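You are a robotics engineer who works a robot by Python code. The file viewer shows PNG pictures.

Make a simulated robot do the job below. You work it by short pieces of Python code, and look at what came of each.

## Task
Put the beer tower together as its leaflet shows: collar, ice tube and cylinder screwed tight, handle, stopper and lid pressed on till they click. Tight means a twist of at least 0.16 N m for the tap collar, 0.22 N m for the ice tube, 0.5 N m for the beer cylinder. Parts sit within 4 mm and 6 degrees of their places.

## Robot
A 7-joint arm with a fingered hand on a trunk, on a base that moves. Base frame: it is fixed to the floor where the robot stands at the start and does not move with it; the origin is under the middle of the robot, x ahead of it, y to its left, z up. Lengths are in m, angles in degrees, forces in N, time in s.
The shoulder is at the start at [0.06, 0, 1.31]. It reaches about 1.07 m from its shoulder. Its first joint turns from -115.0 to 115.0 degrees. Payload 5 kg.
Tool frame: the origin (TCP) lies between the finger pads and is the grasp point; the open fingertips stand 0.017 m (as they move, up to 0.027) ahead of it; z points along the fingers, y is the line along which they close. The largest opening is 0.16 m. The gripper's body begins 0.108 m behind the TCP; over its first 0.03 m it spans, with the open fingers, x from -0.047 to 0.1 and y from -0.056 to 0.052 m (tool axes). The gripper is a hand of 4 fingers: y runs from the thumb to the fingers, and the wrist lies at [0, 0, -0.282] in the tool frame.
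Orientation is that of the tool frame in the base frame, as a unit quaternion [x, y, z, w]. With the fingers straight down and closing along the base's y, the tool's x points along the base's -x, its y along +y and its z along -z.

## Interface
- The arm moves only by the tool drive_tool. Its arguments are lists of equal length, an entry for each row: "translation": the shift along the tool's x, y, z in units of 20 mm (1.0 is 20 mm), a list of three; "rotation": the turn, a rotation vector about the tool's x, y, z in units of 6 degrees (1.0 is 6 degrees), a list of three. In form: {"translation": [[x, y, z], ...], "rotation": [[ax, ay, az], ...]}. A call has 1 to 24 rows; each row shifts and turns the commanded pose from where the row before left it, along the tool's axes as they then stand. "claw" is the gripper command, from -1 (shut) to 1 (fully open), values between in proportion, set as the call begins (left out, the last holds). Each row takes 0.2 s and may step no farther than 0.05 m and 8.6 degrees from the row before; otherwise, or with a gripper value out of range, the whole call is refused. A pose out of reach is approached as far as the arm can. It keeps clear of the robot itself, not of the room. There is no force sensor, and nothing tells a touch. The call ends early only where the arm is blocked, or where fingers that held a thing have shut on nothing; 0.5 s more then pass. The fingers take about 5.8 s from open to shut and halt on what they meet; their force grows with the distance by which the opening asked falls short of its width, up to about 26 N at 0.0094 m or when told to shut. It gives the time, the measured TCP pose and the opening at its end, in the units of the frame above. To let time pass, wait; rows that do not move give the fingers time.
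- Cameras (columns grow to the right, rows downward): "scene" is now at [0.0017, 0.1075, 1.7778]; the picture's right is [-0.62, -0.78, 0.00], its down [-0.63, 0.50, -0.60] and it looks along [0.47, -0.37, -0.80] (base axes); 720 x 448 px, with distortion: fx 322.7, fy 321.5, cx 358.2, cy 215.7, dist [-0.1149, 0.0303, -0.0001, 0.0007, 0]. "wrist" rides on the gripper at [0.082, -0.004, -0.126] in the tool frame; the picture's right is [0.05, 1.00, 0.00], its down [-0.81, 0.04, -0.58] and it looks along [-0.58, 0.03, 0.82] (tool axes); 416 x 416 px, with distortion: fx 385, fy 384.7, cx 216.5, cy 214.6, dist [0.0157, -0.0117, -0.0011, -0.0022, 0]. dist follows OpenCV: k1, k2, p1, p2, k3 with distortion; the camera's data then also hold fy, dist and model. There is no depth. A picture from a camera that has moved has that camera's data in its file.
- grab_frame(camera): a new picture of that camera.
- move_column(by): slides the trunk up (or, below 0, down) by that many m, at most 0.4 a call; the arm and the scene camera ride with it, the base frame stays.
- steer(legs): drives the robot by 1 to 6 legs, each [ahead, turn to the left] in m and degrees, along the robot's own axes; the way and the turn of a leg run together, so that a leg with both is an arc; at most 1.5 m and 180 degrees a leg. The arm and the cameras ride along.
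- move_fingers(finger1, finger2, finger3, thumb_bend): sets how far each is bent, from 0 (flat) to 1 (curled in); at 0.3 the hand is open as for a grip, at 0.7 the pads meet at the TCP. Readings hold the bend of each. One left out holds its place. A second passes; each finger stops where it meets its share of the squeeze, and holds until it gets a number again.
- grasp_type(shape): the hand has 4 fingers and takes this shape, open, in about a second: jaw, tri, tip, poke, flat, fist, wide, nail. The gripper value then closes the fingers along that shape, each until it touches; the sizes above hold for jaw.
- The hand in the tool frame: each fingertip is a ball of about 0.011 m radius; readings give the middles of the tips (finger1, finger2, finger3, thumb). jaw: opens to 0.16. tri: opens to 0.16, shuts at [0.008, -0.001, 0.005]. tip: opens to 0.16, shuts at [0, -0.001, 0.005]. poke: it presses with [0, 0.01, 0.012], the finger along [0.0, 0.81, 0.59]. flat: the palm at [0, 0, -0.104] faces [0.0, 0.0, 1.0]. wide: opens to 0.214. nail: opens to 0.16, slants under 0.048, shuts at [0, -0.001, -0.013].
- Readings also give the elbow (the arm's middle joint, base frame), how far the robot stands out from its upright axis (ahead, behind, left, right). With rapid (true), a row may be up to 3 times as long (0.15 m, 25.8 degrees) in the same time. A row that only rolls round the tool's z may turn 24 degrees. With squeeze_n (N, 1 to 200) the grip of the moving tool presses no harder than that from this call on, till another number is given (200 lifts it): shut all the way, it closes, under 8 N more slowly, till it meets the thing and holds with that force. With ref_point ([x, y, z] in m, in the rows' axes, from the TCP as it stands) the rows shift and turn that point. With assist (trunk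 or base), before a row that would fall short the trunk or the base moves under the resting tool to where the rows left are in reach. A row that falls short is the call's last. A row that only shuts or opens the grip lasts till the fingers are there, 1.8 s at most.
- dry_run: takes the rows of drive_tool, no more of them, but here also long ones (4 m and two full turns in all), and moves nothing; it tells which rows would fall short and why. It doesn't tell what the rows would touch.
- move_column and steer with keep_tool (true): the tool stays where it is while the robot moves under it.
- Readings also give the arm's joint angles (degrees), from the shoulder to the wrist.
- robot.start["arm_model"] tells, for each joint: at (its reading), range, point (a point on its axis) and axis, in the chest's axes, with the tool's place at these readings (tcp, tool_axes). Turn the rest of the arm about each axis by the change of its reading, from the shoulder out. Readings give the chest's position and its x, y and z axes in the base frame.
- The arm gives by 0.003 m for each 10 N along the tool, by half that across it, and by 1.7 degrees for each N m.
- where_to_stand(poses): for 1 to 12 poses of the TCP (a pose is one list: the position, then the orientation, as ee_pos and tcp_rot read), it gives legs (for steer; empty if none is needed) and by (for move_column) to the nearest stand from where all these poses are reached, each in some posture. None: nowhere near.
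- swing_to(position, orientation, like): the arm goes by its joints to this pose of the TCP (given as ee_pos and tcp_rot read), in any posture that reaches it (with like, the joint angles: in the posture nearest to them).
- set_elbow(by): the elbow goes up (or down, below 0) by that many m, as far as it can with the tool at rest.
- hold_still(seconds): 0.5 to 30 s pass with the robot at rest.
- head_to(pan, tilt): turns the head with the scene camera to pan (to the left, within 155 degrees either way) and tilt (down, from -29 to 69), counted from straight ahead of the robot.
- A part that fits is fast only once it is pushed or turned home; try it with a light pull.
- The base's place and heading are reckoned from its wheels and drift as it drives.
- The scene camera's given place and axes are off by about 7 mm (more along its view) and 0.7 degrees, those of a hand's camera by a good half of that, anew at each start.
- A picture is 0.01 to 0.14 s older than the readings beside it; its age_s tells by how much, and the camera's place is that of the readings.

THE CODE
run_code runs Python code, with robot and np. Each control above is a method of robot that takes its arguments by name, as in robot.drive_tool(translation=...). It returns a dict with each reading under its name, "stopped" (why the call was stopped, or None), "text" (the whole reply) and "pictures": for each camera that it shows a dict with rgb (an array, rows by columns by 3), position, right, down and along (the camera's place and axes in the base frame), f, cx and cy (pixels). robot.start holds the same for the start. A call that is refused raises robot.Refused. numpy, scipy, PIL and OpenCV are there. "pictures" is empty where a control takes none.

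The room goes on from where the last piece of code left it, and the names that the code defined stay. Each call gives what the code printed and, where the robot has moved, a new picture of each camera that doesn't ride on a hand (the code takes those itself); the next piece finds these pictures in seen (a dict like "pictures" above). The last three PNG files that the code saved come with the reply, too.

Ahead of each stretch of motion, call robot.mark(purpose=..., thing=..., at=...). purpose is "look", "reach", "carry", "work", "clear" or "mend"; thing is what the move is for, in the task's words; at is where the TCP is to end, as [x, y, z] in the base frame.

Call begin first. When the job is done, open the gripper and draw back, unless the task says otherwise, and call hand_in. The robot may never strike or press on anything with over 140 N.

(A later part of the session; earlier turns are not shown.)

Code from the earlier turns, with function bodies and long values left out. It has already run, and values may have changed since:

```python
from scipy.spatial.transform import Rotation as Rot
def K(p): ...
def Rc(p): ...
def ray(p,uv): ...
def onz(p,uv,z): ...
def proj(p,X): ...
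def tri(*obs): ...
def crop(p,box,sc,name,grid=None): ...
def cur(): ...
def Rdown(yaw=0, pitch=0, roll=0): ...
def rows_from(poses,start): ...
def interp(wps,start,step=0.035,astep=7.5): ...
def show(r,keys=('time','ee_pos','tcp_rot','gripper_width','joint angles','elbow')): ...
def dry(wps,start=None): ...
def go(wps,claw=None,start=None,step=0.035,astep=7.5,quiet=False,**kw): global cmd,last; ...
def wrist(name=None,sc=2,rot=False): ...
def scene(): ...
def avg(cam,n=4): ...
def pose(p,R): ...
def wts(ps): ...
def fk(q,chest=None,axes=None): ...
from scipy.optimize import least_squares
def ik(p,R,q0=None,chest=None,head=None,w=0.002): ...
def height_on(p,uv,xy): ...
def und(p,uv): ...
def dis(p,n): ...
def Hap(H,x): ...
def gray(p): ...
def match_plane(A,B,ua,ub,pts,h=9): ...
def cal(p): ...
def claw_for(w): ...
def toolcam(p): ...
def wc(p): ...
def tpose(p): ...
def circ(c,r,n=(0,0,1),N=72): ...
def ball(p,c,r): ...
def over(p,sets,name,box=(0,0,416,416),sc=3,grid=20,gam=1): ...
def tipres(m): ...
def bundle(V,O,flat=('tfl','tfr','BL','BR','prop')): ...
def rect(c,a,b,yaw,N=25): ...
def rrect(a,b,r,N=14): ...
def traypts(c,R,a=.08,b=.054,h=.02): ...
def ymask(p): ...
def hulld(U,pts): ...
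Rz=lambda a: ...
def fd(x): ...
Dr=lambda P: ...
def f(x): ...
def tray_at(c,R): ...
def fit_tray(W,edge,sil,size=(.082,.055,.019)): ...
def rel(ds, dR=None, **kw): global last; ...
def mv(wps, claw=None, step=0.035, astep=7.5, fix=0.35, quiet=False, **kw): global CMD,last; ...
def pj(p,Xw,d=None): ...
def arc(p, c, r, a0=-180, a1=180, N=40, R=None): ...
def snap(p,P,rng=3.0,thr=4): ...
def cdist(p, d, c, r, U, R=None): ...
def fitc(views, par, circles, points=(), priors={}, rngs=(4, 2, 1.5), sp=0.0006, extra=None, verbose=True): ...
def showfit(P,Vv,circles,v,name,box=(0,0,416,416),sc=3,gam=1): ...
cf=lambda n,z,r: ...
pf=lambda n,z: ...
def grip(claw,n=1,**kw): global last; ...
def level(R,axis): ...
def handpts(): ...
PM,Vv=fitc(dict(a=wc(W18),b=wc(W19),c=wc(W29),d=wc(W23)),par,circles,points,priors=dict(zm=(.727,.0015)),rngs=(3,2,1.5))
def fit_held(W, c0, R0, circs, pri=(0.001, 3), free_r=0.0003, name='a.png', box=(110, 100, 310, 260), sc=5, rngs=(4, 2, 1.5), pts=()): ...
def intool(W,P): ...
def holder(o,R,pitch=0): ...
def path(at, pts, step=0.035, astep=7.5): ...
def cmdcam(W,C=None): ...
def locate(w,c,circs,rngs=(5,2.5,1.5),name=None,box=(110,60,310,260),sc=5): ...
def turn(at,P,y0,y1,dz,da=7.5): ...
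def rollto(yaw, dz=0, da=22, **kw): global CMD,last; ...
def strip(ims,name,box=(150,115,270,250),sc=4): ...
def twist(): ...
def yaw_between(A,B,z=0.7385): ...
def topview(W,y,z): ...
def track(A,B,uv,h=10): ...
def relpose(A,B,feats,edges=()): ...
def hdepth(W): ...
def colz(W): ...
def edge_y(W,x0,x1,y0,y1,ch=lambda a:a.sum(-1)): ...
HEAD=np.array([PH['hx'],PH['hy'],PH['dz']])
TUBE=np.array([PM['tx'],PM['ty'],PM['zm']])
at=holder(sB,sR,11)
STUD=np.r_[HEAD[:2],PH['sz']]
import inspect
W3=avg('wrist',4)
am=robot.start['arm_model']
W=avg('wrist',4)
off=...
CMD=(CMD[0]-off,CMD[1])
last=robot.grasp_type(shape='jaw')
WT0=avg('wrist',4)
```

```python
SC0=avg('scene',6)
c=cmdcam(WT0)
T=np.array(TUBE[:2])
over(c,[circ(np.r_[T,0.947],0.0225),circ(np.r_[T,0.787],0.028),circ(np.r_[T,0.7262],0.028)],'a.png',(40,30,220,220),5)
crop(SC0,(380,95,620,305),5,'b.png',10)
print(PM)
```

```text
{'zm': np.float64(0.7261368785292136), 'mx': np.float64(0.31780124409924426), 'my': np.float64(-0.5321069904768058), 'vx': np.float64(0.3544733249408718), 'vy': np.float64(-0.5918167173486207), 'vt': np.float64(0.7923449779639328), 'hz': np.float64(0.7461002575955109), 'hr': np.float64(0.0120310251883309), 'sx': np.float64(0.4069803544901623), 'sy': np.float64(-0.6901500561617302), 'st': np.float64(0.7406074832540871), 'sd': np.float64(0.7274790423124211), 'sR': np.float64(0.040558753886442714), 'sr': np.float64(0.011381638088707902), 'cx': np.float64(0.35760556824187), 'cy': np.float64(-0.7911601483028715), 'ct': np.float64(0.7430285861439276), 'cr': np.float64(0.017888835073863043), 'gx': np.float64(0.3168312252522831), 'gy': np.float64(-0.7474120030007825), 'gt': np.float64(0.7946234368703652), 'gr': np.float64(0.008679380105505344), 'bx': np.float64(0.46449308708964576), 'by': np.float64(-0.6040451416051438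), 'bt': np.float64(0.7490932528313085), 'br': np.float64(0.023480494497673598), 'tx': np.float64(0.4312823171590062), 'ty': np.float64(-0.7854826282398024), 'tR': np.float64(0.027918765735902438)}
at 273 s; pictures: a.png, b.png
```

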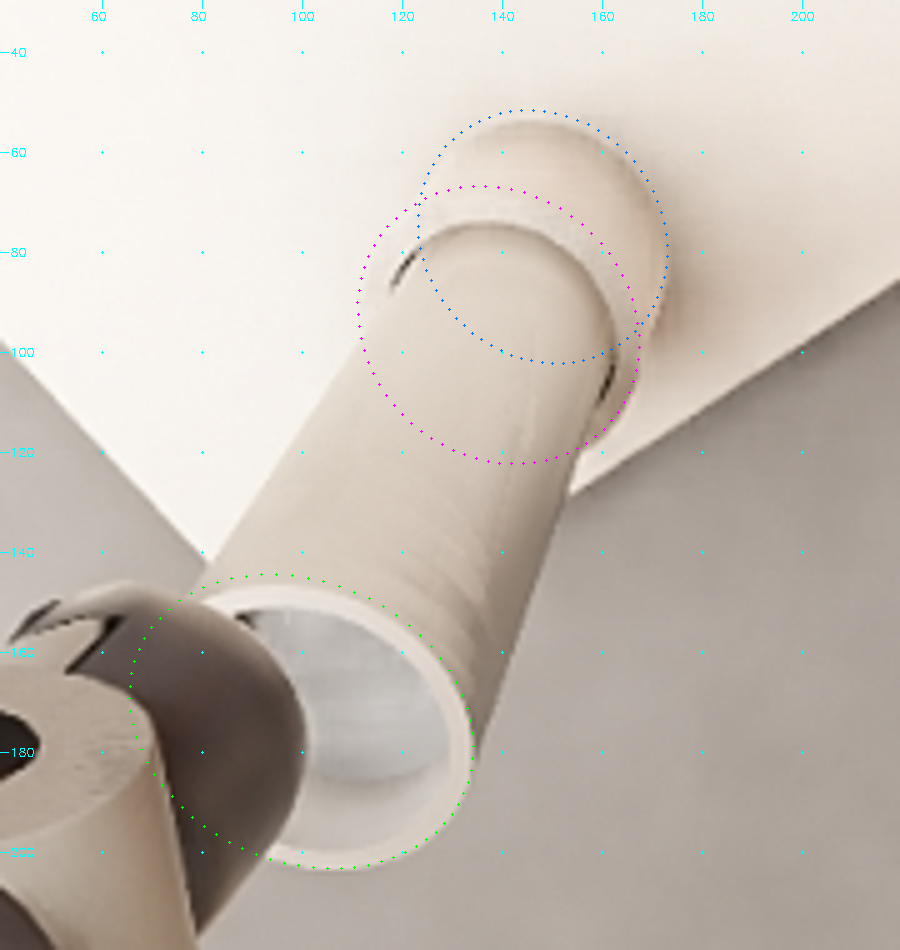

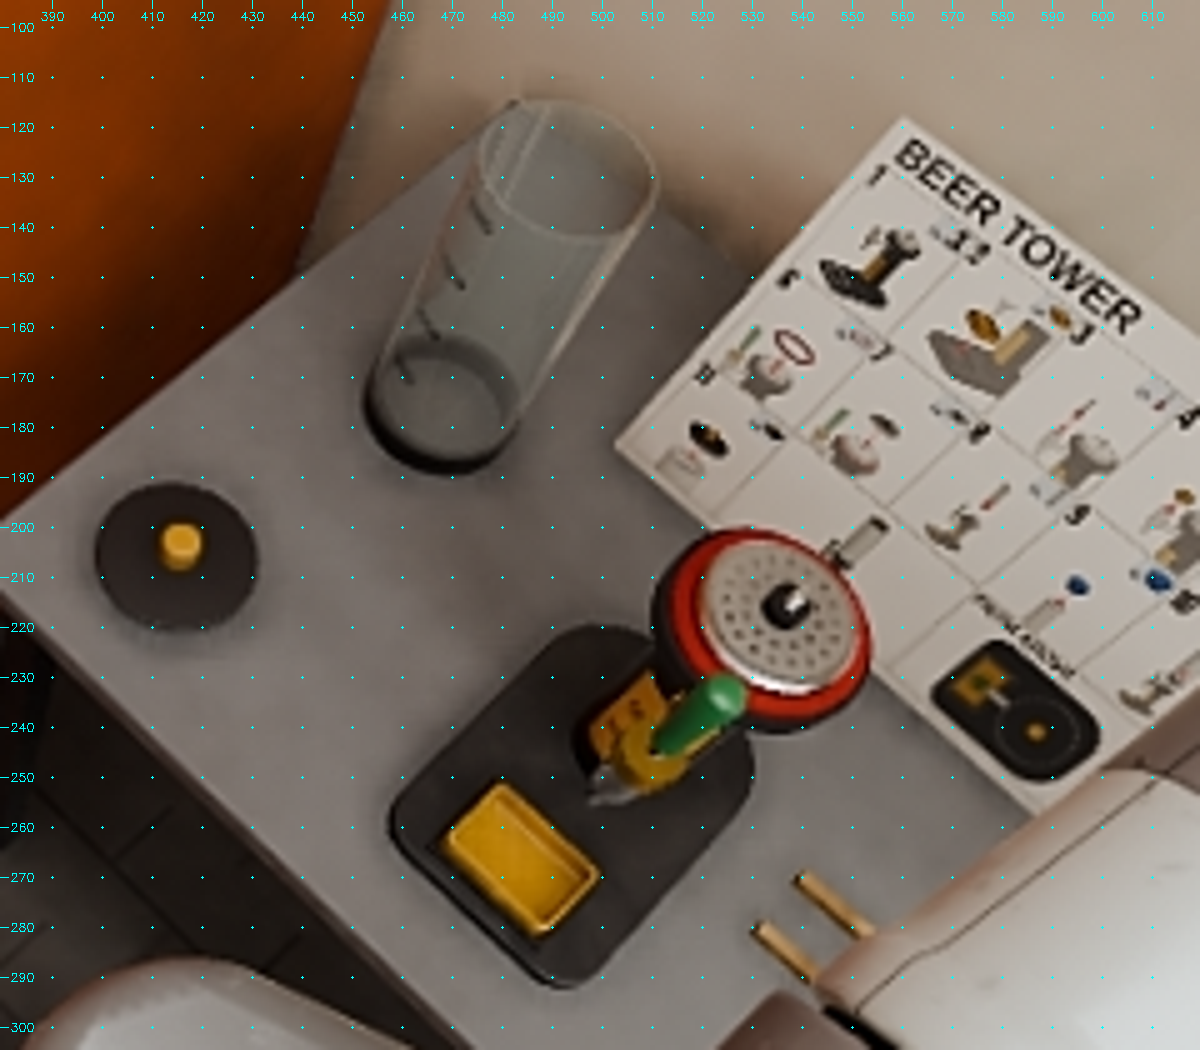

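```python
mv([(np.r_[T+[0.001,-0.0005],0.995],Rdown(25,0))],astep=8)
WT1=avg('wrist',4)
c=cmdcam(WT1)
over(c,[circ(np.r_[T,0.947],0.0222),circ(np.r_[T,0.785],0.028),circ(np.r_[T,0.7262],0.028)],'a.png',(100,0,320,220),5)
print(last["joints allow a turn about the tool's z of"], last['fingertips'])
```

```text
t 275.4 p [ 0.4307 -0.7859  0.9962] err [-1.6  0.1  1.2] [-0.    0.   -0.04] w 0.0902 q [33.0, 73.6, -57.6, 66.2, -96.4, -81.9, 5.7] elbow [0.3499, -0.419, 1.3989]
[160.0, -180.0] [[0.0296, 0.0551, 0.0057], [0.0002, 0.0549, 0.0068], [-0.0296, 0.0554, 0.0058], [-0.0009, -0.0578, 0.0037]]
at 275 s; pictures: scene, a.png
```

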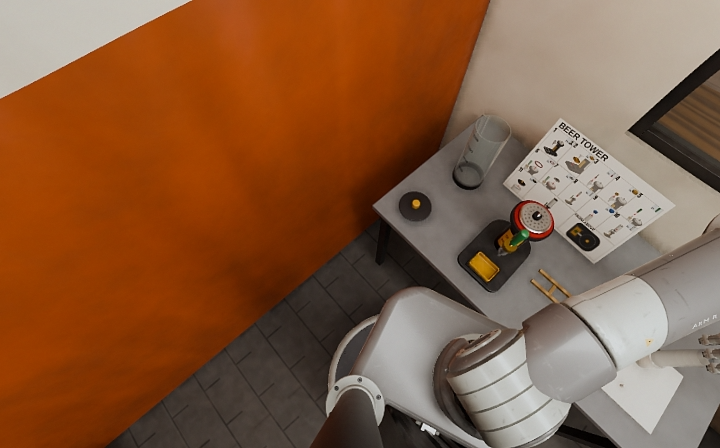

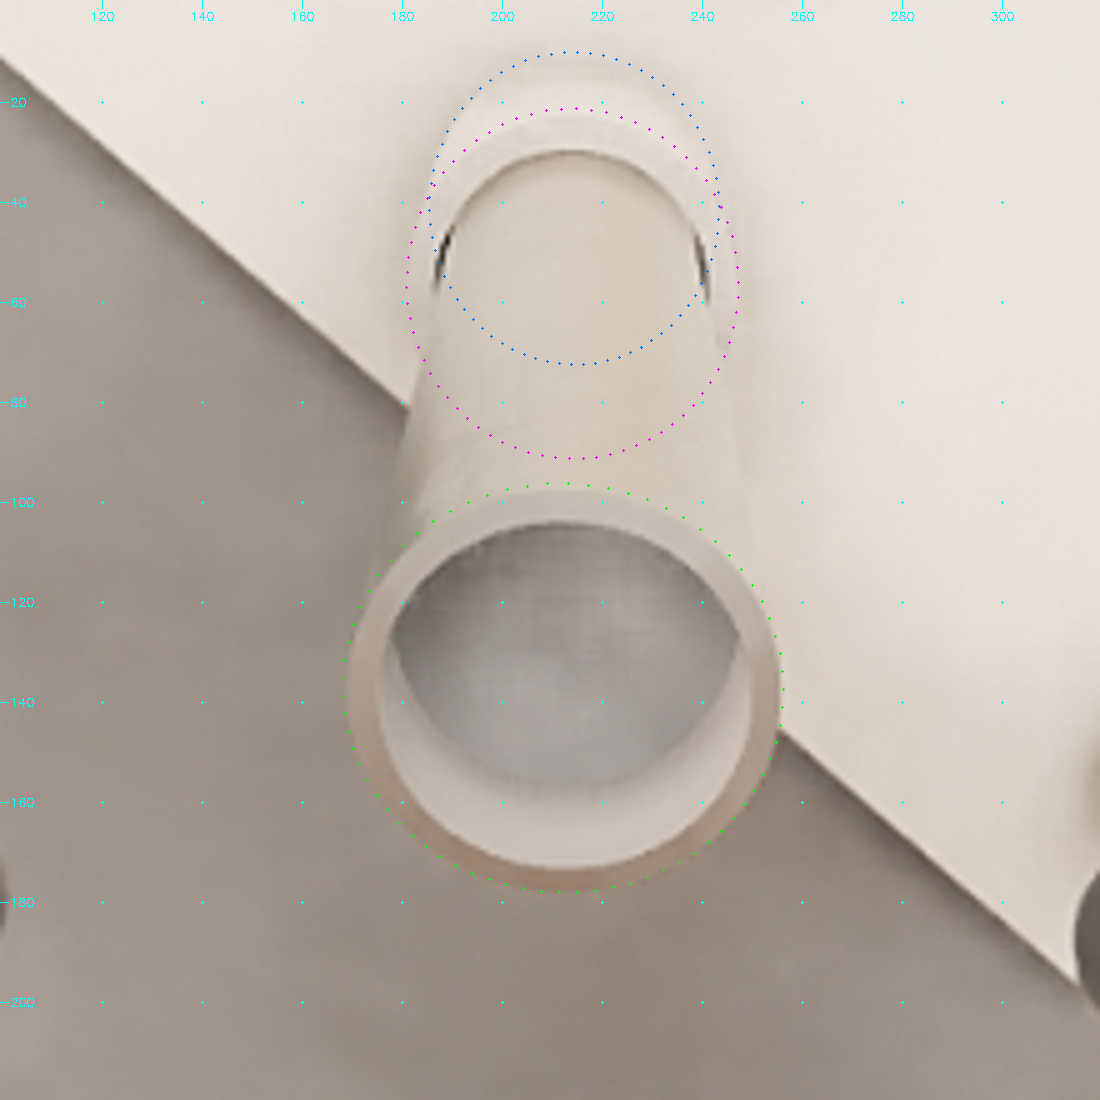

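```python
cT0=cmdcam(WT0) if False else None
cT1=cmdcam(WT1)
mv([(np.r_[T+[0.0003,0.0],0.945],Rdown(25,0))],step=0.025,fix=0,claw=claw_for(0.075))
WT2=avg('wrist',4); cT2=cmdcam(WT2)
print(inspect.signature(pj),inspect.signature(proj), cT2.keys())
from scipy.ndimage import map_coordinates, gaussian_filter
def arc(c,r,a0=0,a1=360,n=None,R=None):
    n=n or max(8,int(abs(a1-a0)/5))
    a=np.radians(np.linspace(a0,a1,n))
    P=np.c_[r*np.cos(a),r*np.sin(a),0*a]
    if R is not None: P=R.apply(P)
    return np.asarray(c)+P
def PJ(cam,P):
    P=np.atleast_2d(P)
    try:
        u=np.asarray(pj(cam,P)); 
        if u.shape==(len(P),2): return u
    except Exception: pass
    return np.array([proj(cam,p)[:2] for p in P]).reshape(len(P),2)
def efit(model,x0,pri=None,rngs=(4,2,1.5),thr=1.5,verbose=True,sig=0.3):
    # model(x)-> list of (cam, pts3d)
    x=np.array(x0,float); x0=np.array(x0,float); pri=np.full(len(x),1e3) if pri is None else np.array(pri,float)
    cache={}
    for rg in rngs:
        obs=[]
        for cam,P in model(x):
            k=id(cam['rgb'])
            if k not in cache: cache[k]=[gaussian_filter(cam['rgb'][:,:,ch].astype(float),0.6) for ch in range(3)]
            im=cache[k]; H,Wd=im[0].shape
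            u=PJ(cam,P); t=np.gradient(u,axis=0); t/=np.linalg.norm(t,axis=1)[:,None]+1e-12; n=np.c_[t[:,1],-t[:,0]]
            s=np.arange(-rg-0.5,rg+0.51,0.1)
            X=u[:,0,None]+n[:,0,None]*s; Y=u[:,1,None]+n[:,1,None]*s
            g=np.sqrt(sum(np.gradient(map_coordinates(c_,[Y,X],order=3,mode='nearest'),0.1,axis=1)**2 for c_ in im)/3)
            j=g.argmax(1); gm=g.max(1)
            ok=(j>2)&(j<len(s)-3)&(gm>thr)&(u[:,0]>4)&(u[:,0]<Wd-5)&(u[:,1]>3)&(u[:,1]<H-4)
            obs.append((ok,u+n*s[j][:,None],n))
        def res(x):
            r=[((PJ(cam,P)-q)*n).sum(1)[ok]/sig for (cam,P),(ok,q,n) in zip(model(x),obs)]
            return np.r_[np.concatenate(r),(x-x0)/pri]
        sol=least_squares(res,x,loss='soft_l1',x_scale=np.minimum(pri,0.01),diff_step=None); x=sol.x
    r=sol.fun[:-len(x)]*sig
    sd=np.sqrt(np.diag(np.linalg.pinv(sol.jac.T@sol.jac)))
    if verbose: print('x',np.round(x,5).tolist(),'\n sd',np.round(sd,5).tolist(),'med|r| %.2f n %d'%(np.median(abs(r)),len(r)))
    return x
def mT(x):
    c=x[:3]
    return [(cam,arc(c,r)) for cam in (cT1,cT2) for r in x[3:5]]
xT=efit(mT,[*T,0.947,0.022,0.019])
over(cT2,[p for cam,p in mT(xT) if cam is cT2],'a.png',(100,20,320,270),4)
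```

```text
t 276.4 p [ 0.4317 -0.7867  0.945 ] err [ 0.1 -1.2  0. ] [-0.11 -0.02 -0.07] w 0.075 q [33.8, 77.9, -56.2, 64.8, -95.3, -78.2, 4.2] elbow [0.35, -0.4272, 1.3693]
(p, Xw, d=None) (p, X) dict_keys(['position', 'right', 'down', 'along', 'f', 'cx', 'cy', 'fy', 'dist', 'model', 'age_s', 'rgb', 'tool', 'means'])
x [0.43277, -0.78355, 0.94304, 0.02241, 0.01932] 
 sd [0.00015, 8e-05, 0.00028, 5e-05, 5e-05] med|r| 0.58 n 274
at 276 s; pictures: scene, a.png
```

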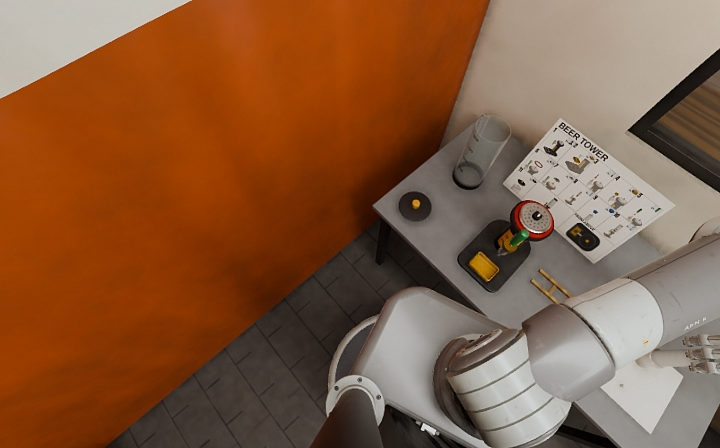

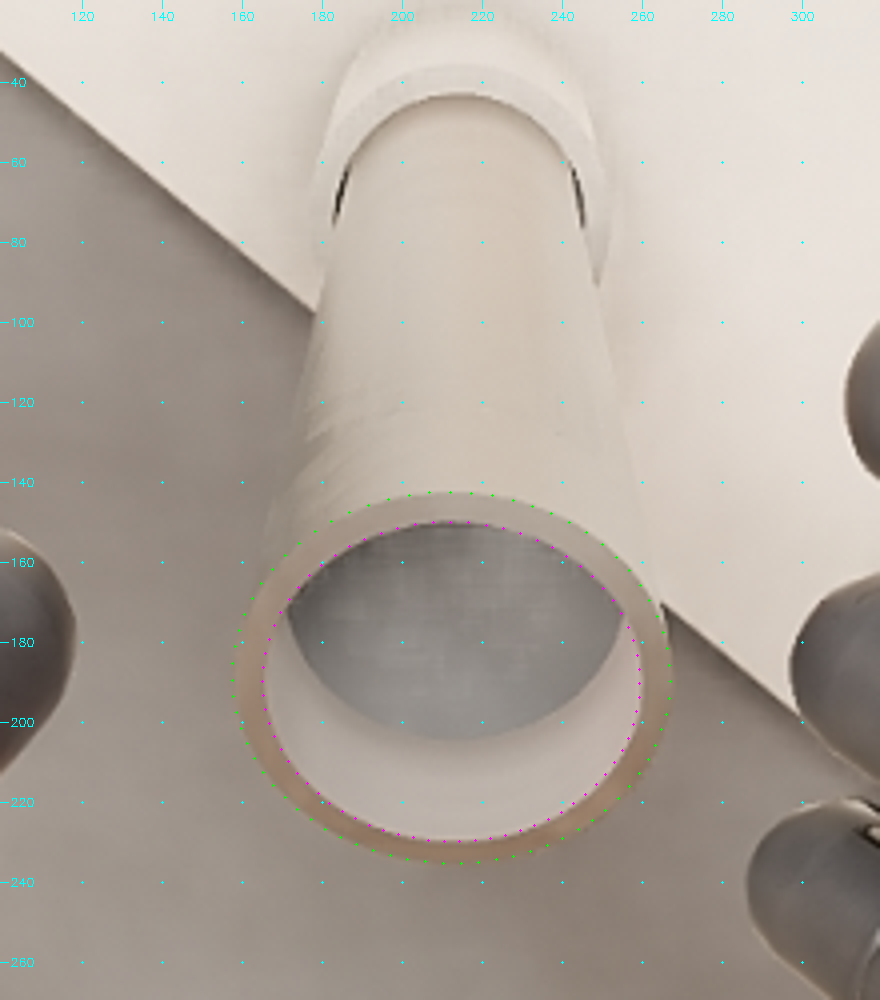

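```python
cams=[wc(WT0),wc(WT1),wc(WT2)]
def mT(x):
    out=[]
    for i,cam in enumerate(cams):
        c=x[:3]+x[8+3*i:11+3*i]
        if i==0:
            for r in x[3:5]: out.append((cam,arc(c,r,-70,140)))
            out.append((cam,arc(np.r_[c[:2],x[5]+x[10+3*i]],x[6],20,190)))
        else:
            for r in x[3:5]: out.append((cam,arc(c,r)))
            out.append((cam,arc(np.r_[c[:2],x[5]+x[10+3*i]],x[6],115,295)))
            out.append((cam,arc(np.r_[c[:2],x[5]+x[10+3*i]],x[7],160,250)))
    return out
x0=[*T,0.946,0.022,0.019,0.785,0.028,0.0225]+[0]*9
xT=efit(mT,x0,pri=[.01,.01,.01,.002,.002,.005,.002,.002]+[0.0008]*9)
for i in range(3): over(cams[i],[p for cam,p in mT(xT) if cam is cams[i]],'abc'[i]+'.png',[(40,30,220,220),(100,0,320,220),(100,20,320,270)][i],4)
```

```text
x [0.43043, -0.78559, 0.94823, 0.02179, 0.01877, 0.79091, 0.0278, 0.02307, -3e-05, -0.0005, 0.00047, -0.00012, 0.00025, 0.00023, 0.00014, 0.00019, -0.00068] 
 sd [0.00058, 0.00052, 0.00117, 0.00013, 0.00011, 0.00203, 0.00018, 0.00017, 0.0005, 0.00093, 0.00064, 0.00048, 0.00058, 0.00058, 0.00048, 0.00058, 0.00064] med|r| 0.12 n 501
at 276 s; pictures: a.png, b.png, c.png
```

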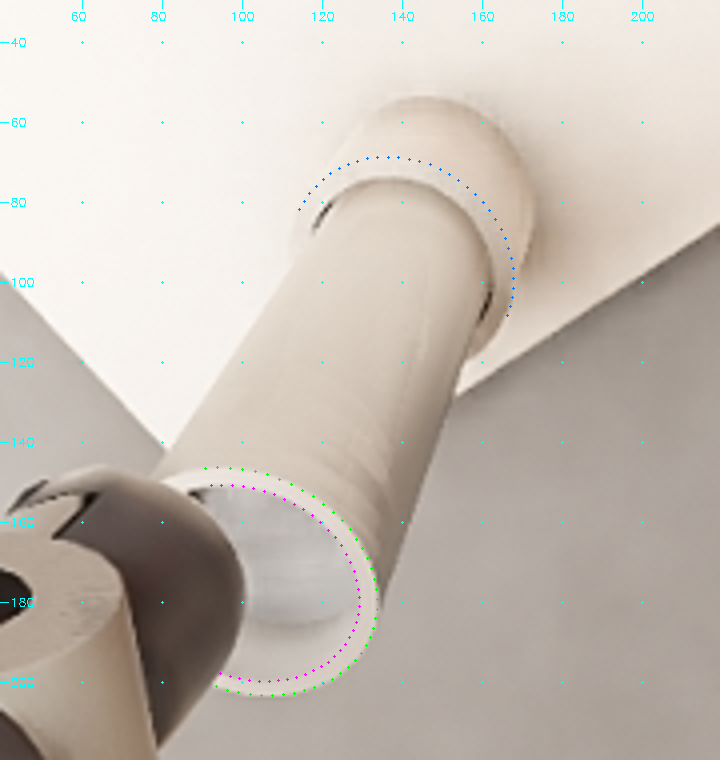

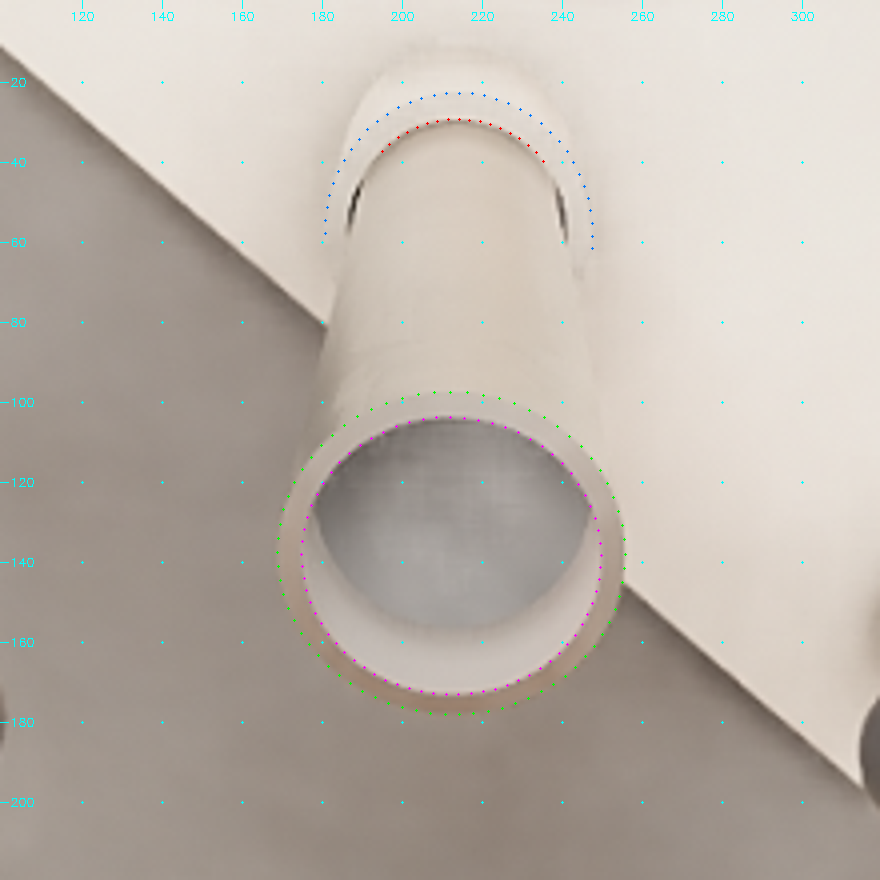

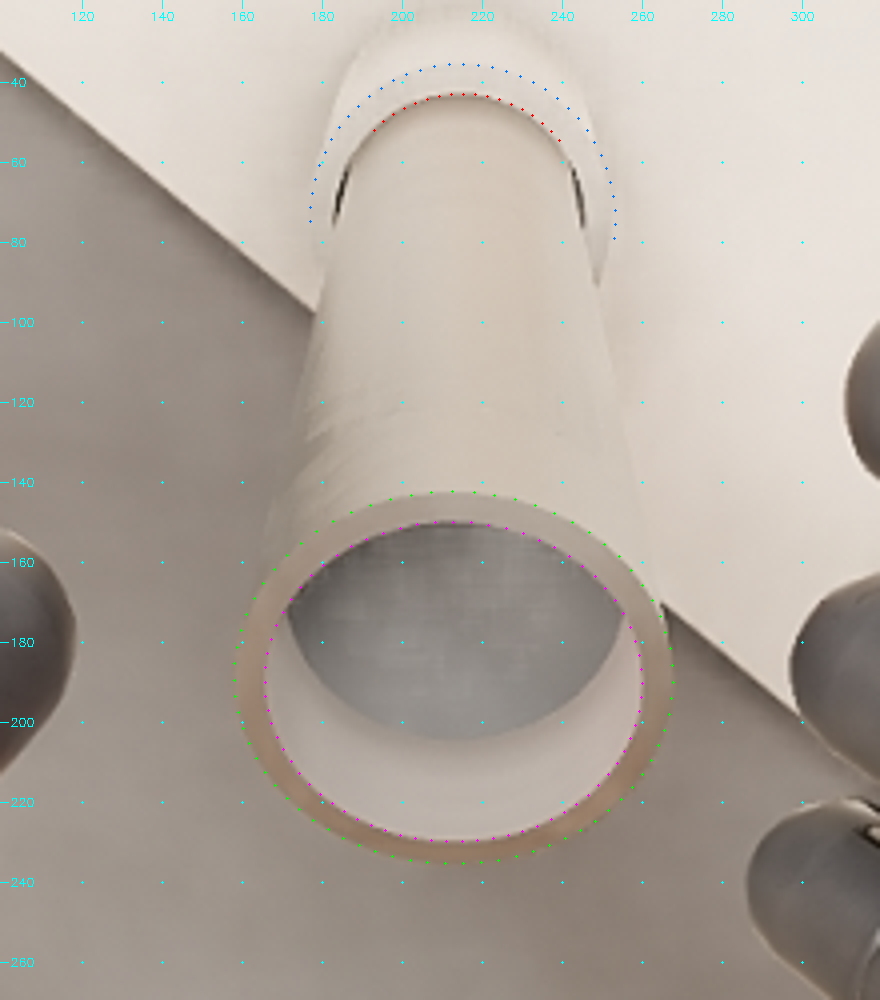

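```python
TR,TRi=0.0219,0.0189
def tubetop(W,c0):
    cam=cmdcam(W)
    m=lambda x:[(cam,arc(x[:3],TR)),(cam,arc(x[:3],TRi))]
    return efit(m,c0,rngs=(5,3,1.5))
ct=tubetop(WT2,[0.4305,-0.785,0.9475])
print(CMD[1].inv().apply(ct-CMD[0]))
TT=ct.copy()
R=Rdown(25,0)
mv([(TT-R.apply([0,-0.0008,-0.022]),R)],step=0.012,fix=0,claw=claw_for(0.056))
WT3=avg('wrist',4); ct=tubetop(WT3,TT); print(CMD[1].inv().apply(ct-CMD[0]), last['fingertips'])
crop(WT3,(60,20,360,320),3.4,'a.png',20)
```

```text
x [0.43088, -0.78421, 0.94621] 
 sd [5e-05, 3e-05, 8e-05] med|r| 0.10 n 143
[ 0.0001  0.0015 -0.0012]
t 277.3 p [ 0.4305 -0.7844  0.9238] err [-0.  -0.9 -0.4] [-0.11 -0.02 -0.07] w 0.0581 q [33.9, 79.5, -55.7, 64.9, -94.7, -76.4, 3.0] elbow [0.3506, -0.4269, 1.3625]
x [0.43241, -0.78423, 0.94653] 
 sd [4e-05, 2e-05, 6e-05] med|r| 0.10 n 143
[-0.0014 -0.0015 -0.0223] [[0.0293, 0.0403, 0.006], [0.0001, 0.0402, 0.0068], [-0.03, 0.0402, 0.006], [-0.0004, -0.0422, 0.0037]]
at 277 s; pictures: scene, a.png
```

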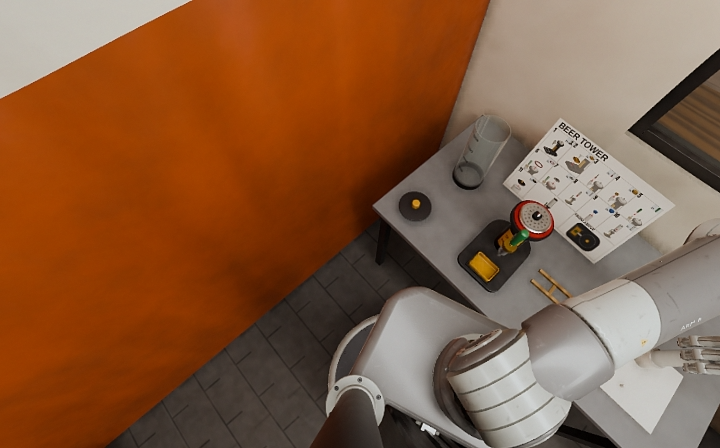

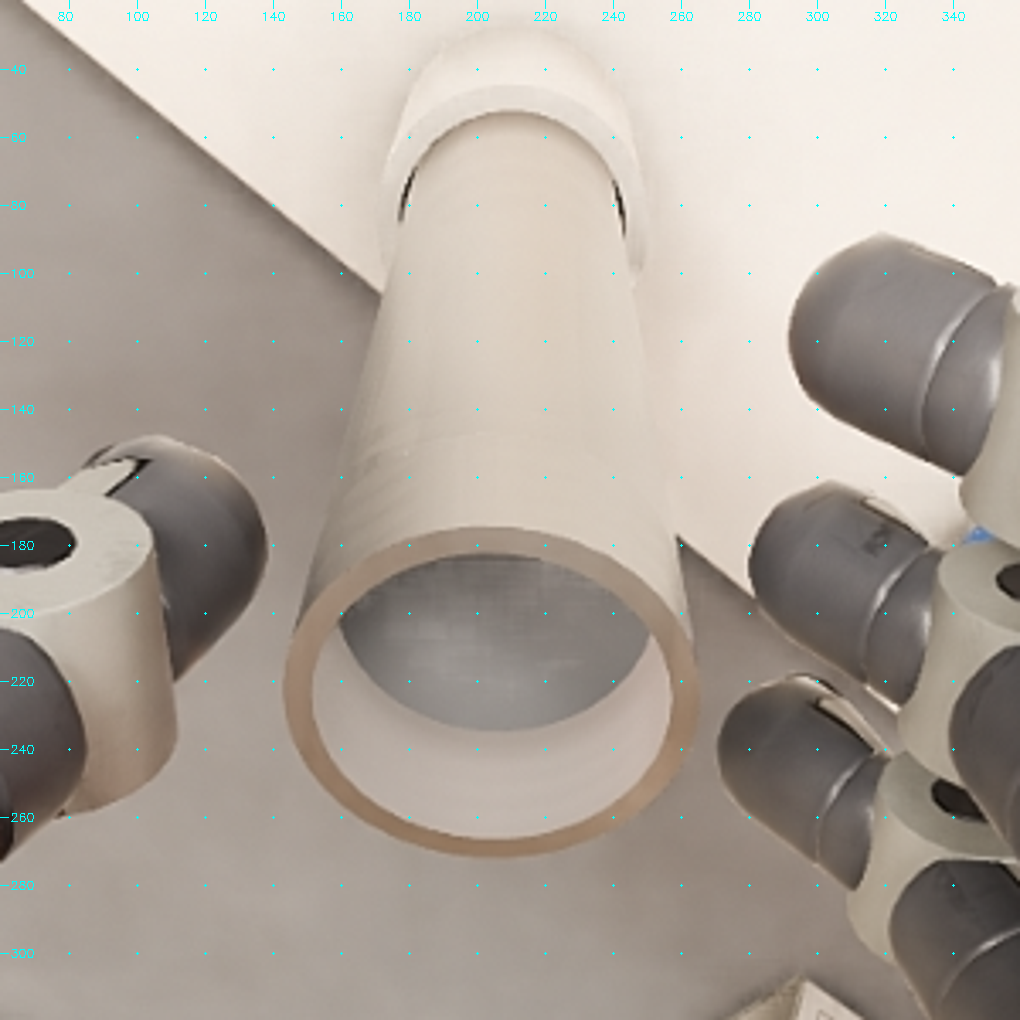

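```python
TT=ct.copy()
mv([(TT-R.apply([-0.0002,-0.0009,-0.022]),R)],fix=0,claw=-1,squeeze_n=20)
grip(-1,2,squeeze_n=20)
WT4=avg('wrist',4); ct=tubetop(WT4,TT); print(CMD[1].inv().apply(ct-CMD[0]), last['fingertips'],last['bend'])
strip([WT3,WT4],'a.png',(90,20,330,320),3)
```

```text
t 278.0 p [ 0.4309 -0.7848  0.9241] err [-0.9 -1.3 -0.4] [-0.11 -0.02 -0.07] w 0.0448 q [33.9, 79.6, -55.6, 64.5, -94.8, -76.5, 3.4] elbow [0.3526, -0.4227, 1.3595]
t 279.1 None w 0.0316 [[0.0295, 0.0168, 0.0067], [-0.0003, 0.0297, 0.0061], [-0.0298, 0.0165, 0.0062], [0.0001, -0.0355, 0.0039]] [0.4309, -0.7847, 0.9243]
x [0.43142, -0.78472, 0.94694] 
 sd [4e-05, 2e-05, 6e-05] med|r| 0.10 n 141
[ 0.0009 -0.0009 -0.0224] [[0.0295, 0.0168, 0.0067], [-0.0003, 0.0297, 0.0061], [-0.0298, 0.0165, 0.0062], [0.0001, -0.0355, 0.0039]] [0.67, 0.6, 0.67, 0.59]
at 279 s; pictures: scene, a.png
```

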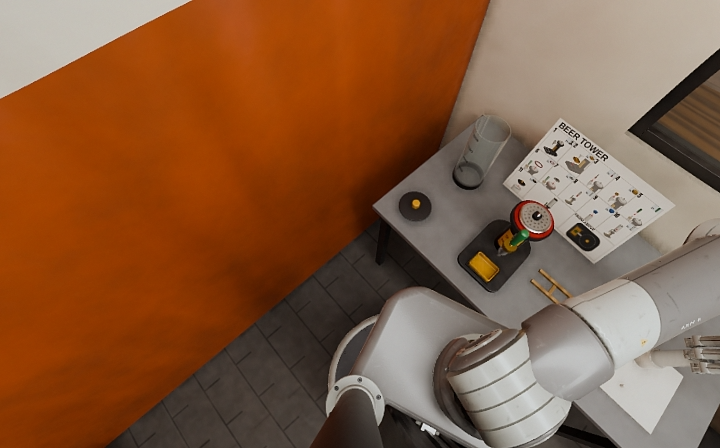

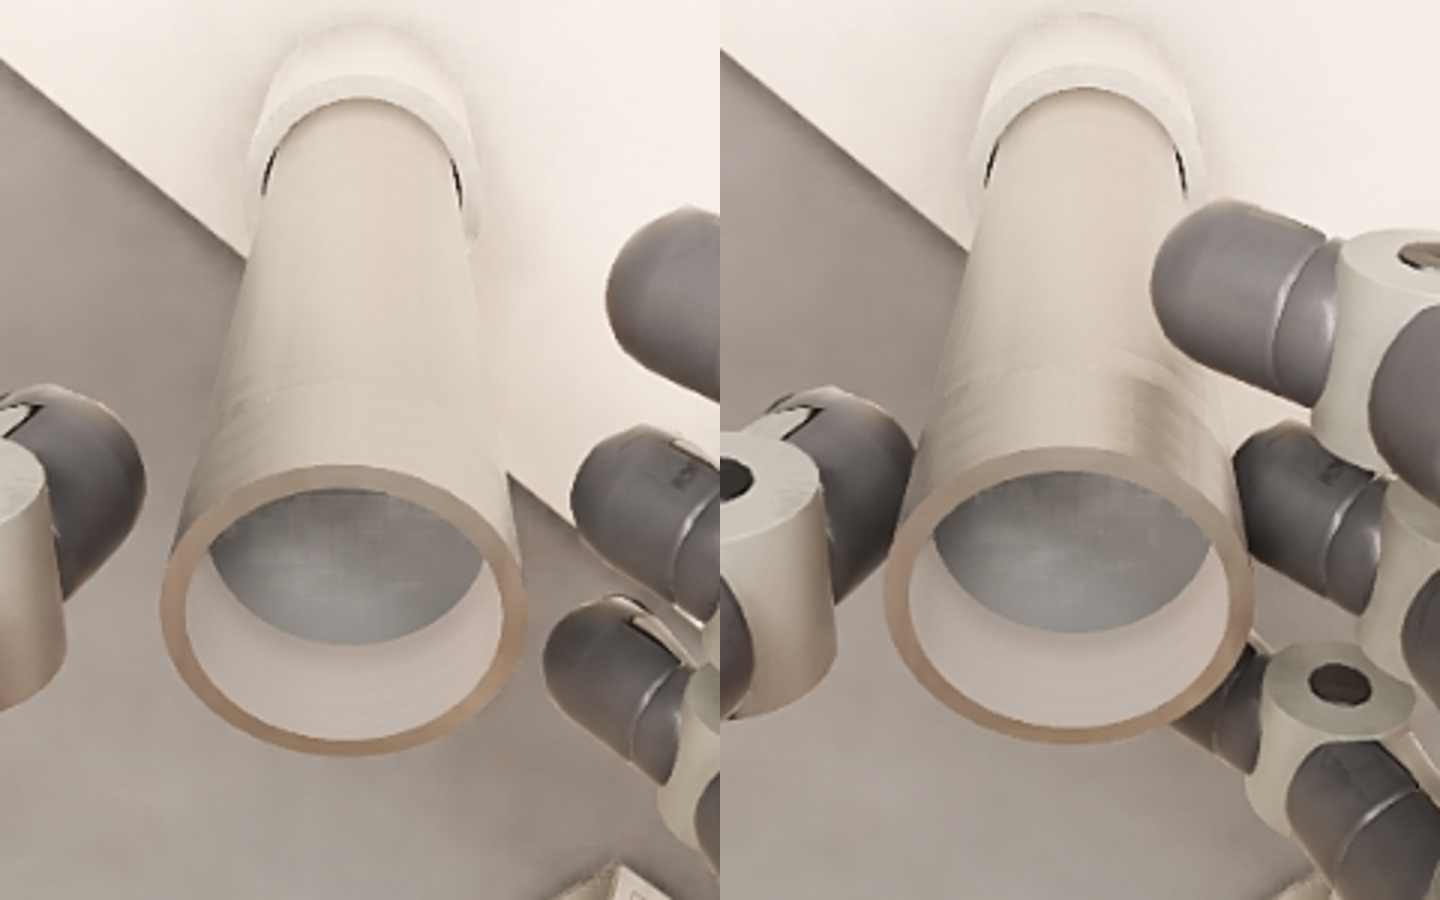

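```python
grip(-1,2,squeeze_n=200)
robot.mark(purpose="carry",thing="ice tube",at=[float(HEAD[0]),float(HEAD[1]),1.185])
p0=CMD[0].copy()
mv([(p0+[0,0,0.012],R,0.006),(p0+[0,0,0.085],R,0.02)],fix=0)
WT5=avg('wrist',4); ct=tubetop(WT5,TT+[0,0,0.085]); print(CMD[1].inv().apply(ct-CMD[0]), last['fingertips'],last['bend'])
strip([WT4,WT5],'a.png',(90,20,330,320),3)
```

```text
t 280.0 None w 0.0255 [[0.03, 0.0068, 0.0048], [-0.0004, 0.0309, 0.007], [-0.0303, 0.0053, 0.0039], [0.0002, -0.0299, 0.0029]] [0.431, -0.7846, 0.9237]
t 281.8 p [ 0.4323 -0.7844  1.0099] err [ 0.5 -0.9  0.4] [-0.11 -0.02 -0.07] w 0.0223 q [32.5, 72.0, -57.8, 66.8, -97.2, -82.6, 6.4] elbow [0.3504, -0.4157, 1.4077]
x [0.43081, -0.78347, 1.03232] 
 sd [0.00012, 7e-05, 0.00017] med|r| 0.74 n 69
[ 0.0009  0.0005 -0.0228] [[0.0305, 0.0053, 0.0052], [-0.0002, 0.0319, 0.0061], [-0.0306, 0.0005, 0.0023], [-0.0001, -0.0282, 0.0022]] [0.72, 0.59, 0.74, 0.61]
at 282 s; pictures: scene, a.png
```

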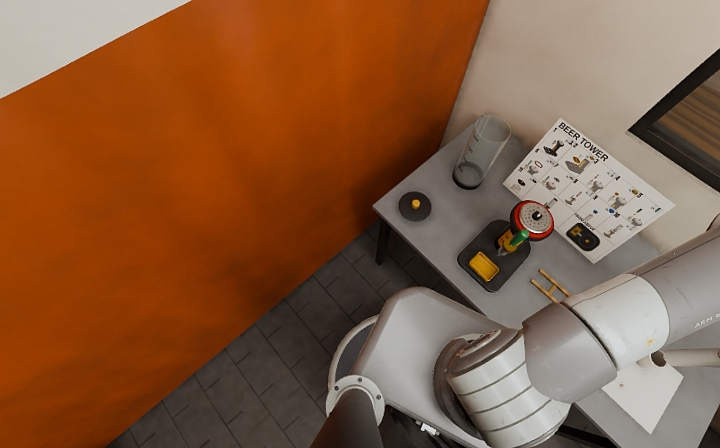

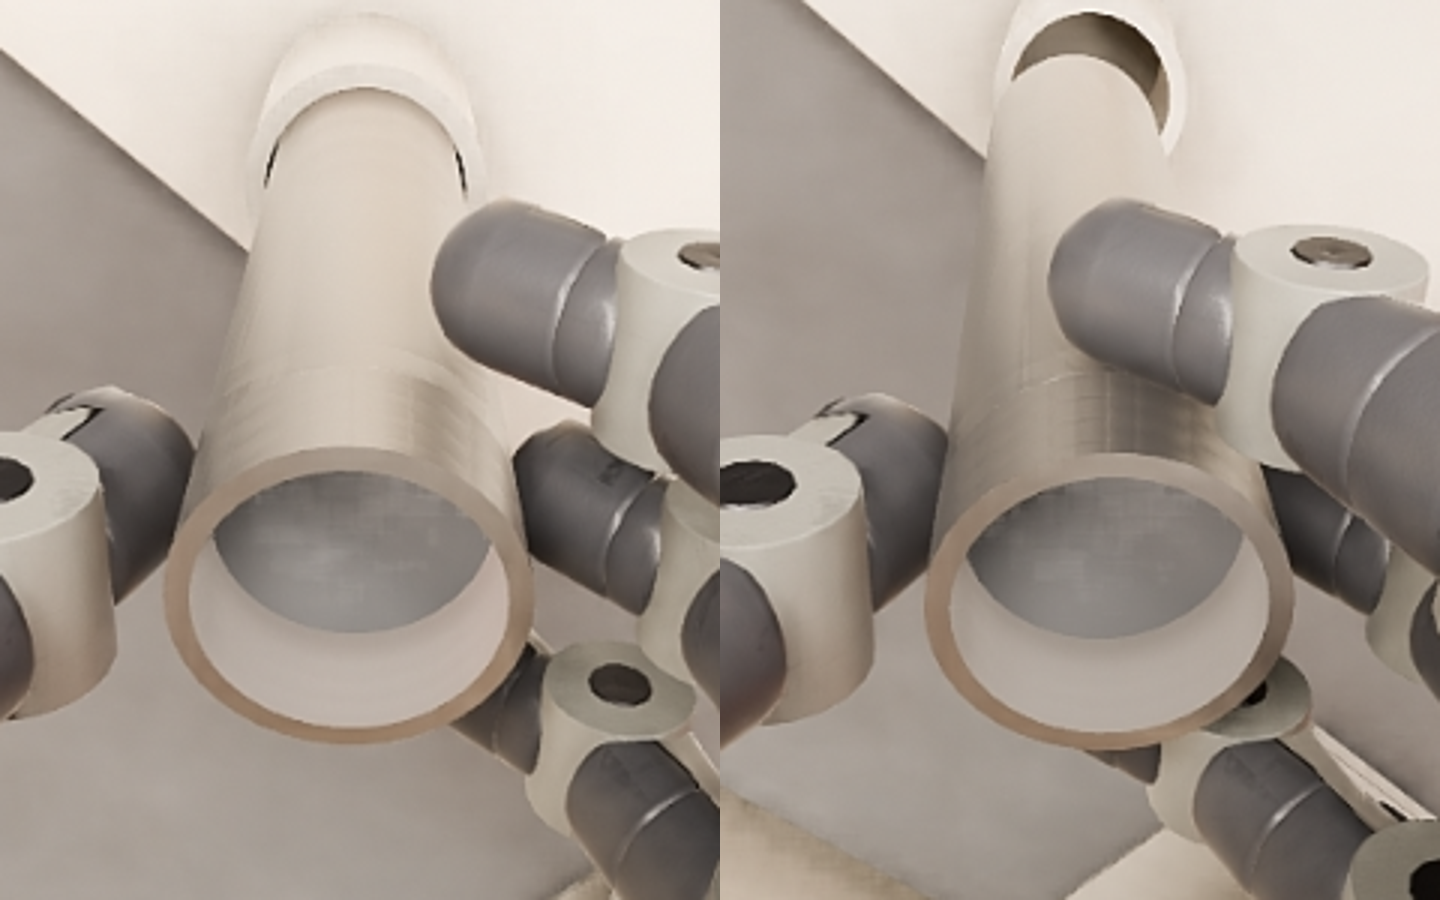

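```python
TL=0.2205
def tubemodel(cam,L=None):
    def m(x):
        top=x[:3]; Rr=Rot.from_rotvec([x[3],x[4],0]); Lx=x[5]
        bot=top+Rr.apply([0,0,Lx])
        return [(cam,arc(top,TR,R=Rr)),(cam,arc(top,TRi,R=Rr)),(cam,arc(bot,TR,-68,68,R=Rr,n=40))]
    return m
def fit_tube(W,x0,name='a.png',rngs=(5,3,1.5),Lp=0.002):
    cam=toolcam(W); m=tubemodel(cam)
    x=efit(m,x0,pri=[.01,.01,.01,.1,.1,Lp],rngs=rngs,verbose=False)
    Rr=Rot.from_rotvec([x[3],x[4],0]); bot=x[:3]+Rr.apply([0,0,x[5]])
    print('top',np.round(x[:3]*1e3,2),'tilt',np.round(np.degrees(x[3:5]),2),'L',round(x[5],4),'bot',np.round(bot*1e3,2))
    if name: over(cam,[p for c_,p in m(x)],name,(110,20,320,290),4)
    return x,bot,Rr
xt,tb,tRr=fit_tube(WT5,[0.0002,0.004,-0.0226,0.04,0,TL],rngs=(7,4,2,1.5))
```

```text
top [  0.47   3.96 -22.63] tilt [ 2.34 -0.18] L 0.2031 bot [ -0.18  -4.33 180.34]
at 282 s; pictures: a.png
```

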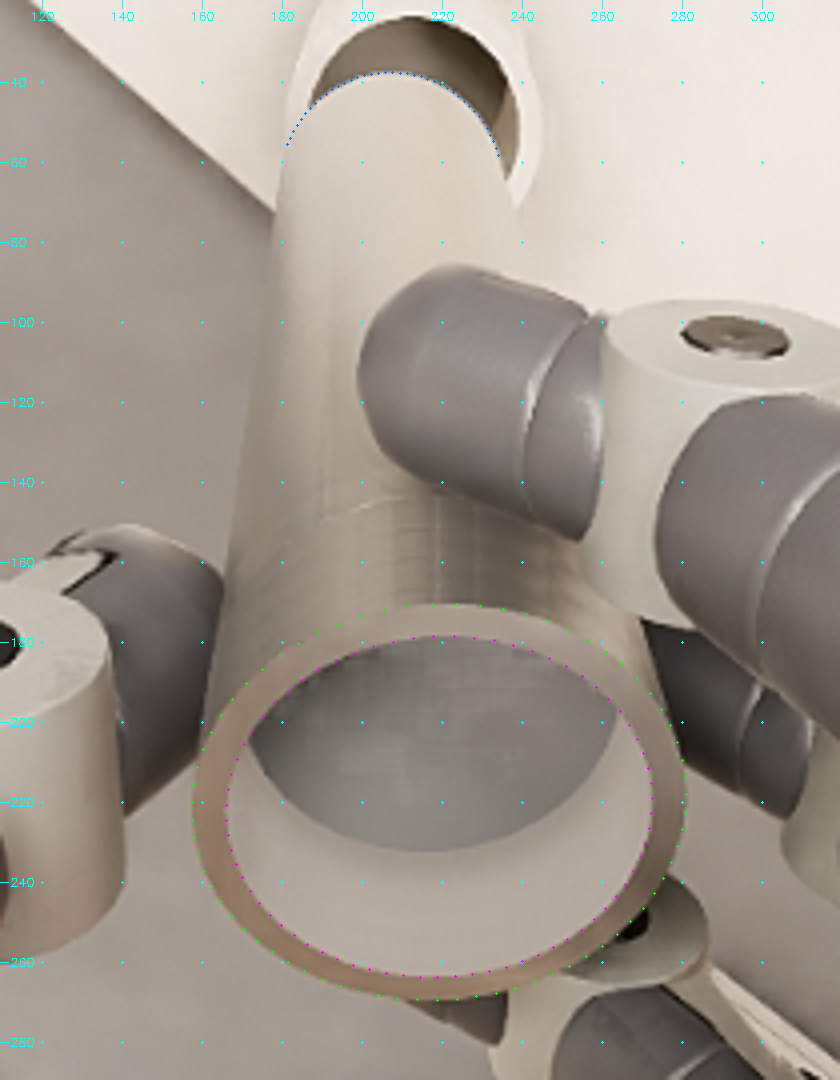

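```python
strip([W3],'b.png',(260,225,330,310),12)
atT=holder(xt[:3]+tRr.apply([0,0,TL]),tRr*Rdown(0,0).inv(),0)
p,Rq=atT(STUD+[0,0,0.03],200)[:2]
print(p,Rq.apply(tRr.apply([0,0,1])),(Rq*Rdown(200,0).inv()).as_rotvec(degrees=True))
B0=CMD[0]+CMD[1].apply(xt[:3]+tRr.apply([0,0,TL])); print(B0)
wps=path(atT,[(B0,25),(B0+[0.01,0.05,0.08],55),(np.array([0.48,-0.52,1.0]),130),(np.array([0.52,-0.31,1.025]),185),(STUD+[0,0,0.03],210)],0.03,7.5)
print(len(wps))
q=np.array(last['joint angles'])
for w in wps[::3]+[wps[-1]]:
    r=ik(w[0],w[1],q); q=r[0] if isinstance(r,tuple) else r
    print(np.round(w[0],3),np.round(q,0), r[1:] if isinstance(r,tuple) else '')
```

```text
[ 0.5267 -0.243   1.2135] [ 0. -0. -1.] [-2.1348 -0.9729  0.    ]
[ 0.4342 -0.788   0.8118]
25
[ 0.438 -0.78   1.032] [ 34.  71. -57.  63. -99. -88.   4.] (np.float64(1.8774001467846474e-05), array([[ 0.029 , -0.2187,  1.2095],
       [ 0.029 , -0.2188,  1.3095],
       [ 0.1262, -0.2696,  1.3472],
       [ 0.3439, -0.4211,  1.4149],
       [ 0.3994, -0.5393,  1.3965],
       [ 0.4454, -0.7891,  1.3135],
       [ 0.4437, -0.7868,  1.2435]]))
[ 0.447 -0.74   1.089] [  27.   64.  -59.   71. -102.  -89.  -17.] (np.float64(7.464295772034504e-05), array([[ 0.029 , -0.2187,  1.2095],
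       [ 0.029 , -0.2188,  1.3095],
       [ 0.1263, -0.2556,  1.3608],
       [ 0.3498, -0.3766,  1.4624],
       [ 0.4062, -0.495 ,  1.4484],
       [ 0.4568, -0.7457,  1.3707],
       [ 0.4543, -0.7441,  1.3008]]))
[ 0.456 -0.685  1.131] [  18.   57.  -61.   80. -106.  -87.  -37.] (np.float64(7.617295833761399e-05), array([[ 0.029 , -0.2187,  1.2095],
       [ 0.029 , -0.2188,  1.3095],
       [ 0.124 , -0.2388,  1.373 ],
       [ 0.3488, -0.3219,  1.5052],
       [ 0.4082, -0.4389,  1.4919],
       [ 0.4677, -0.687 ,  1.4123],
       [ 0.4649, -0.6865,  1.3423]]))
[ 0.467 -0.619  1.166] [   7.   50.  -64.   88. -112.  -85.  -56.] (np.float64(7.193447819535996e-05), array([[ 0.029 , -0.2187,  1.2095],
       [ 0.029 , -0.2188,  1.3095],
       [ 0.1173, -0.2209,  1.3847],
       [ 0.3339, -0.2616,  1.547 ],
       [ 0.4002, -0.3747,  1.5328],
       [ 0.4778, -0.6158,  1.4474],
       [ 0.4749, -0.6164,  1.3774]]))
[ 0.478 -0.545  1.191] [  -4.   42.  -65.   96. -118.  -81.  -73.] (np.float64(6.548358636029536e-05), array([[ 0.029 , -0.2187,  1.2095],
       [ 0.029 , -0.2188,  1.3095],
       [ 0.106 , -0.205 ,  1.3952],
       [ 0.3041, -0.2062,  1.5841],
       [ 0.3817, -0.3116,  1.5675],
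       [ 0.487 , -0.5382,  1.4729],
       [ 0.4847, -0.5399,  1.403 ]]))
[ 0.491 -0.465  1.207] [ -16.   36.  -66.  102. -125.  -78.  -86.] (np.float64(5.819374372916229e-05), array([[ 0.029 , -0.2187,  1.2095],
       [ 0.029 , -0.2188,  1.3095],
       [ 0.0917, -0.1933,  1.4037],
       [ 0.2637, -0.1624,  1.6144],
       [ 0.3563, -0.2542,  1.5943],
       [ 0.4974, -0.455 ,  1.4887],
       [ 0.4959, -0.4575,  1.4187]]))
[ 0.508 -0.378  1.218] [ -28.   30.  -65.  105. -131.  -75.  -95.] (np.float64(4.543329482522534e-05), array([[ 0.029 , -0.2187,  1.2095],
       [ 0.029 , -0.2188,  1.3095],
       [ 0.0771, -0.1866,  1.4101],
       [ 0.2214, -0.1335,  1.6366],
       [ 0.3301, -0.2046,  1.6139],
       [ 0.5099, -0.3663,  1.5   ],
       [ 0.5093, -0.3691,  1.4301]]))
[ 0.52  -0.299  1.223] [ -36.   26.  -62.  106. -136.  -72. -106.] (np.float64(3.397464580652661e-05), array([[ 0.029 , -0.2187,  1.2095],
       [ 0.0291, -0.2188,  1.3095],
       [ 0.0667, -0.1852,  1.414 ],
       [ 0.1904, -0.1218,  1.6498],
       [ 0.3105, -0.1703,  1.6248],
       [ 0.5179, -0.288 ,  1.5042],
       [ 0.5184, -0.2908,  1.4342]]))
[ 0.526 -0.243  1.213] [ -39.   24.  -57.  108. -140.  -69. -121.] (np.float64(3.398529577179734e-05), array([[ 0.029 , -0.2187,  1.2095],
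       [ 0.0291, -0.2188,  1.3095],
       [ 0.0623, -0.1858,  1.4157],
       [ 0.1773, -0.1186,  1.6548],
       [ 0.3019, -0.1501,  1.6253],
       [ 0.5198, -0.2338,  1.495 ],
       [ 0.5213, -0.2362,  1.4251]]))
[ 0.526 -0.243  1.213] [ -39.   24.  -57.  108. -140.  -69. -121.] (np.float64(6.791177843402659e-11), array([[ 0.029 , -0.2187,  1.2095],
       [ 0.0291, -0.2188,  1.3095],
       [ 0.0623, -0.1858,  1.4157],
       [ 0.1773, -0.1186,  1.6548],
       [ 0.3019, -0.1501,  1.6253],
       [ 0.5198, -0.2338,  1.495 ],
       [ 0.5213, -0.2362,  1.4251]]))
at 282 s; pictures: b.png
```

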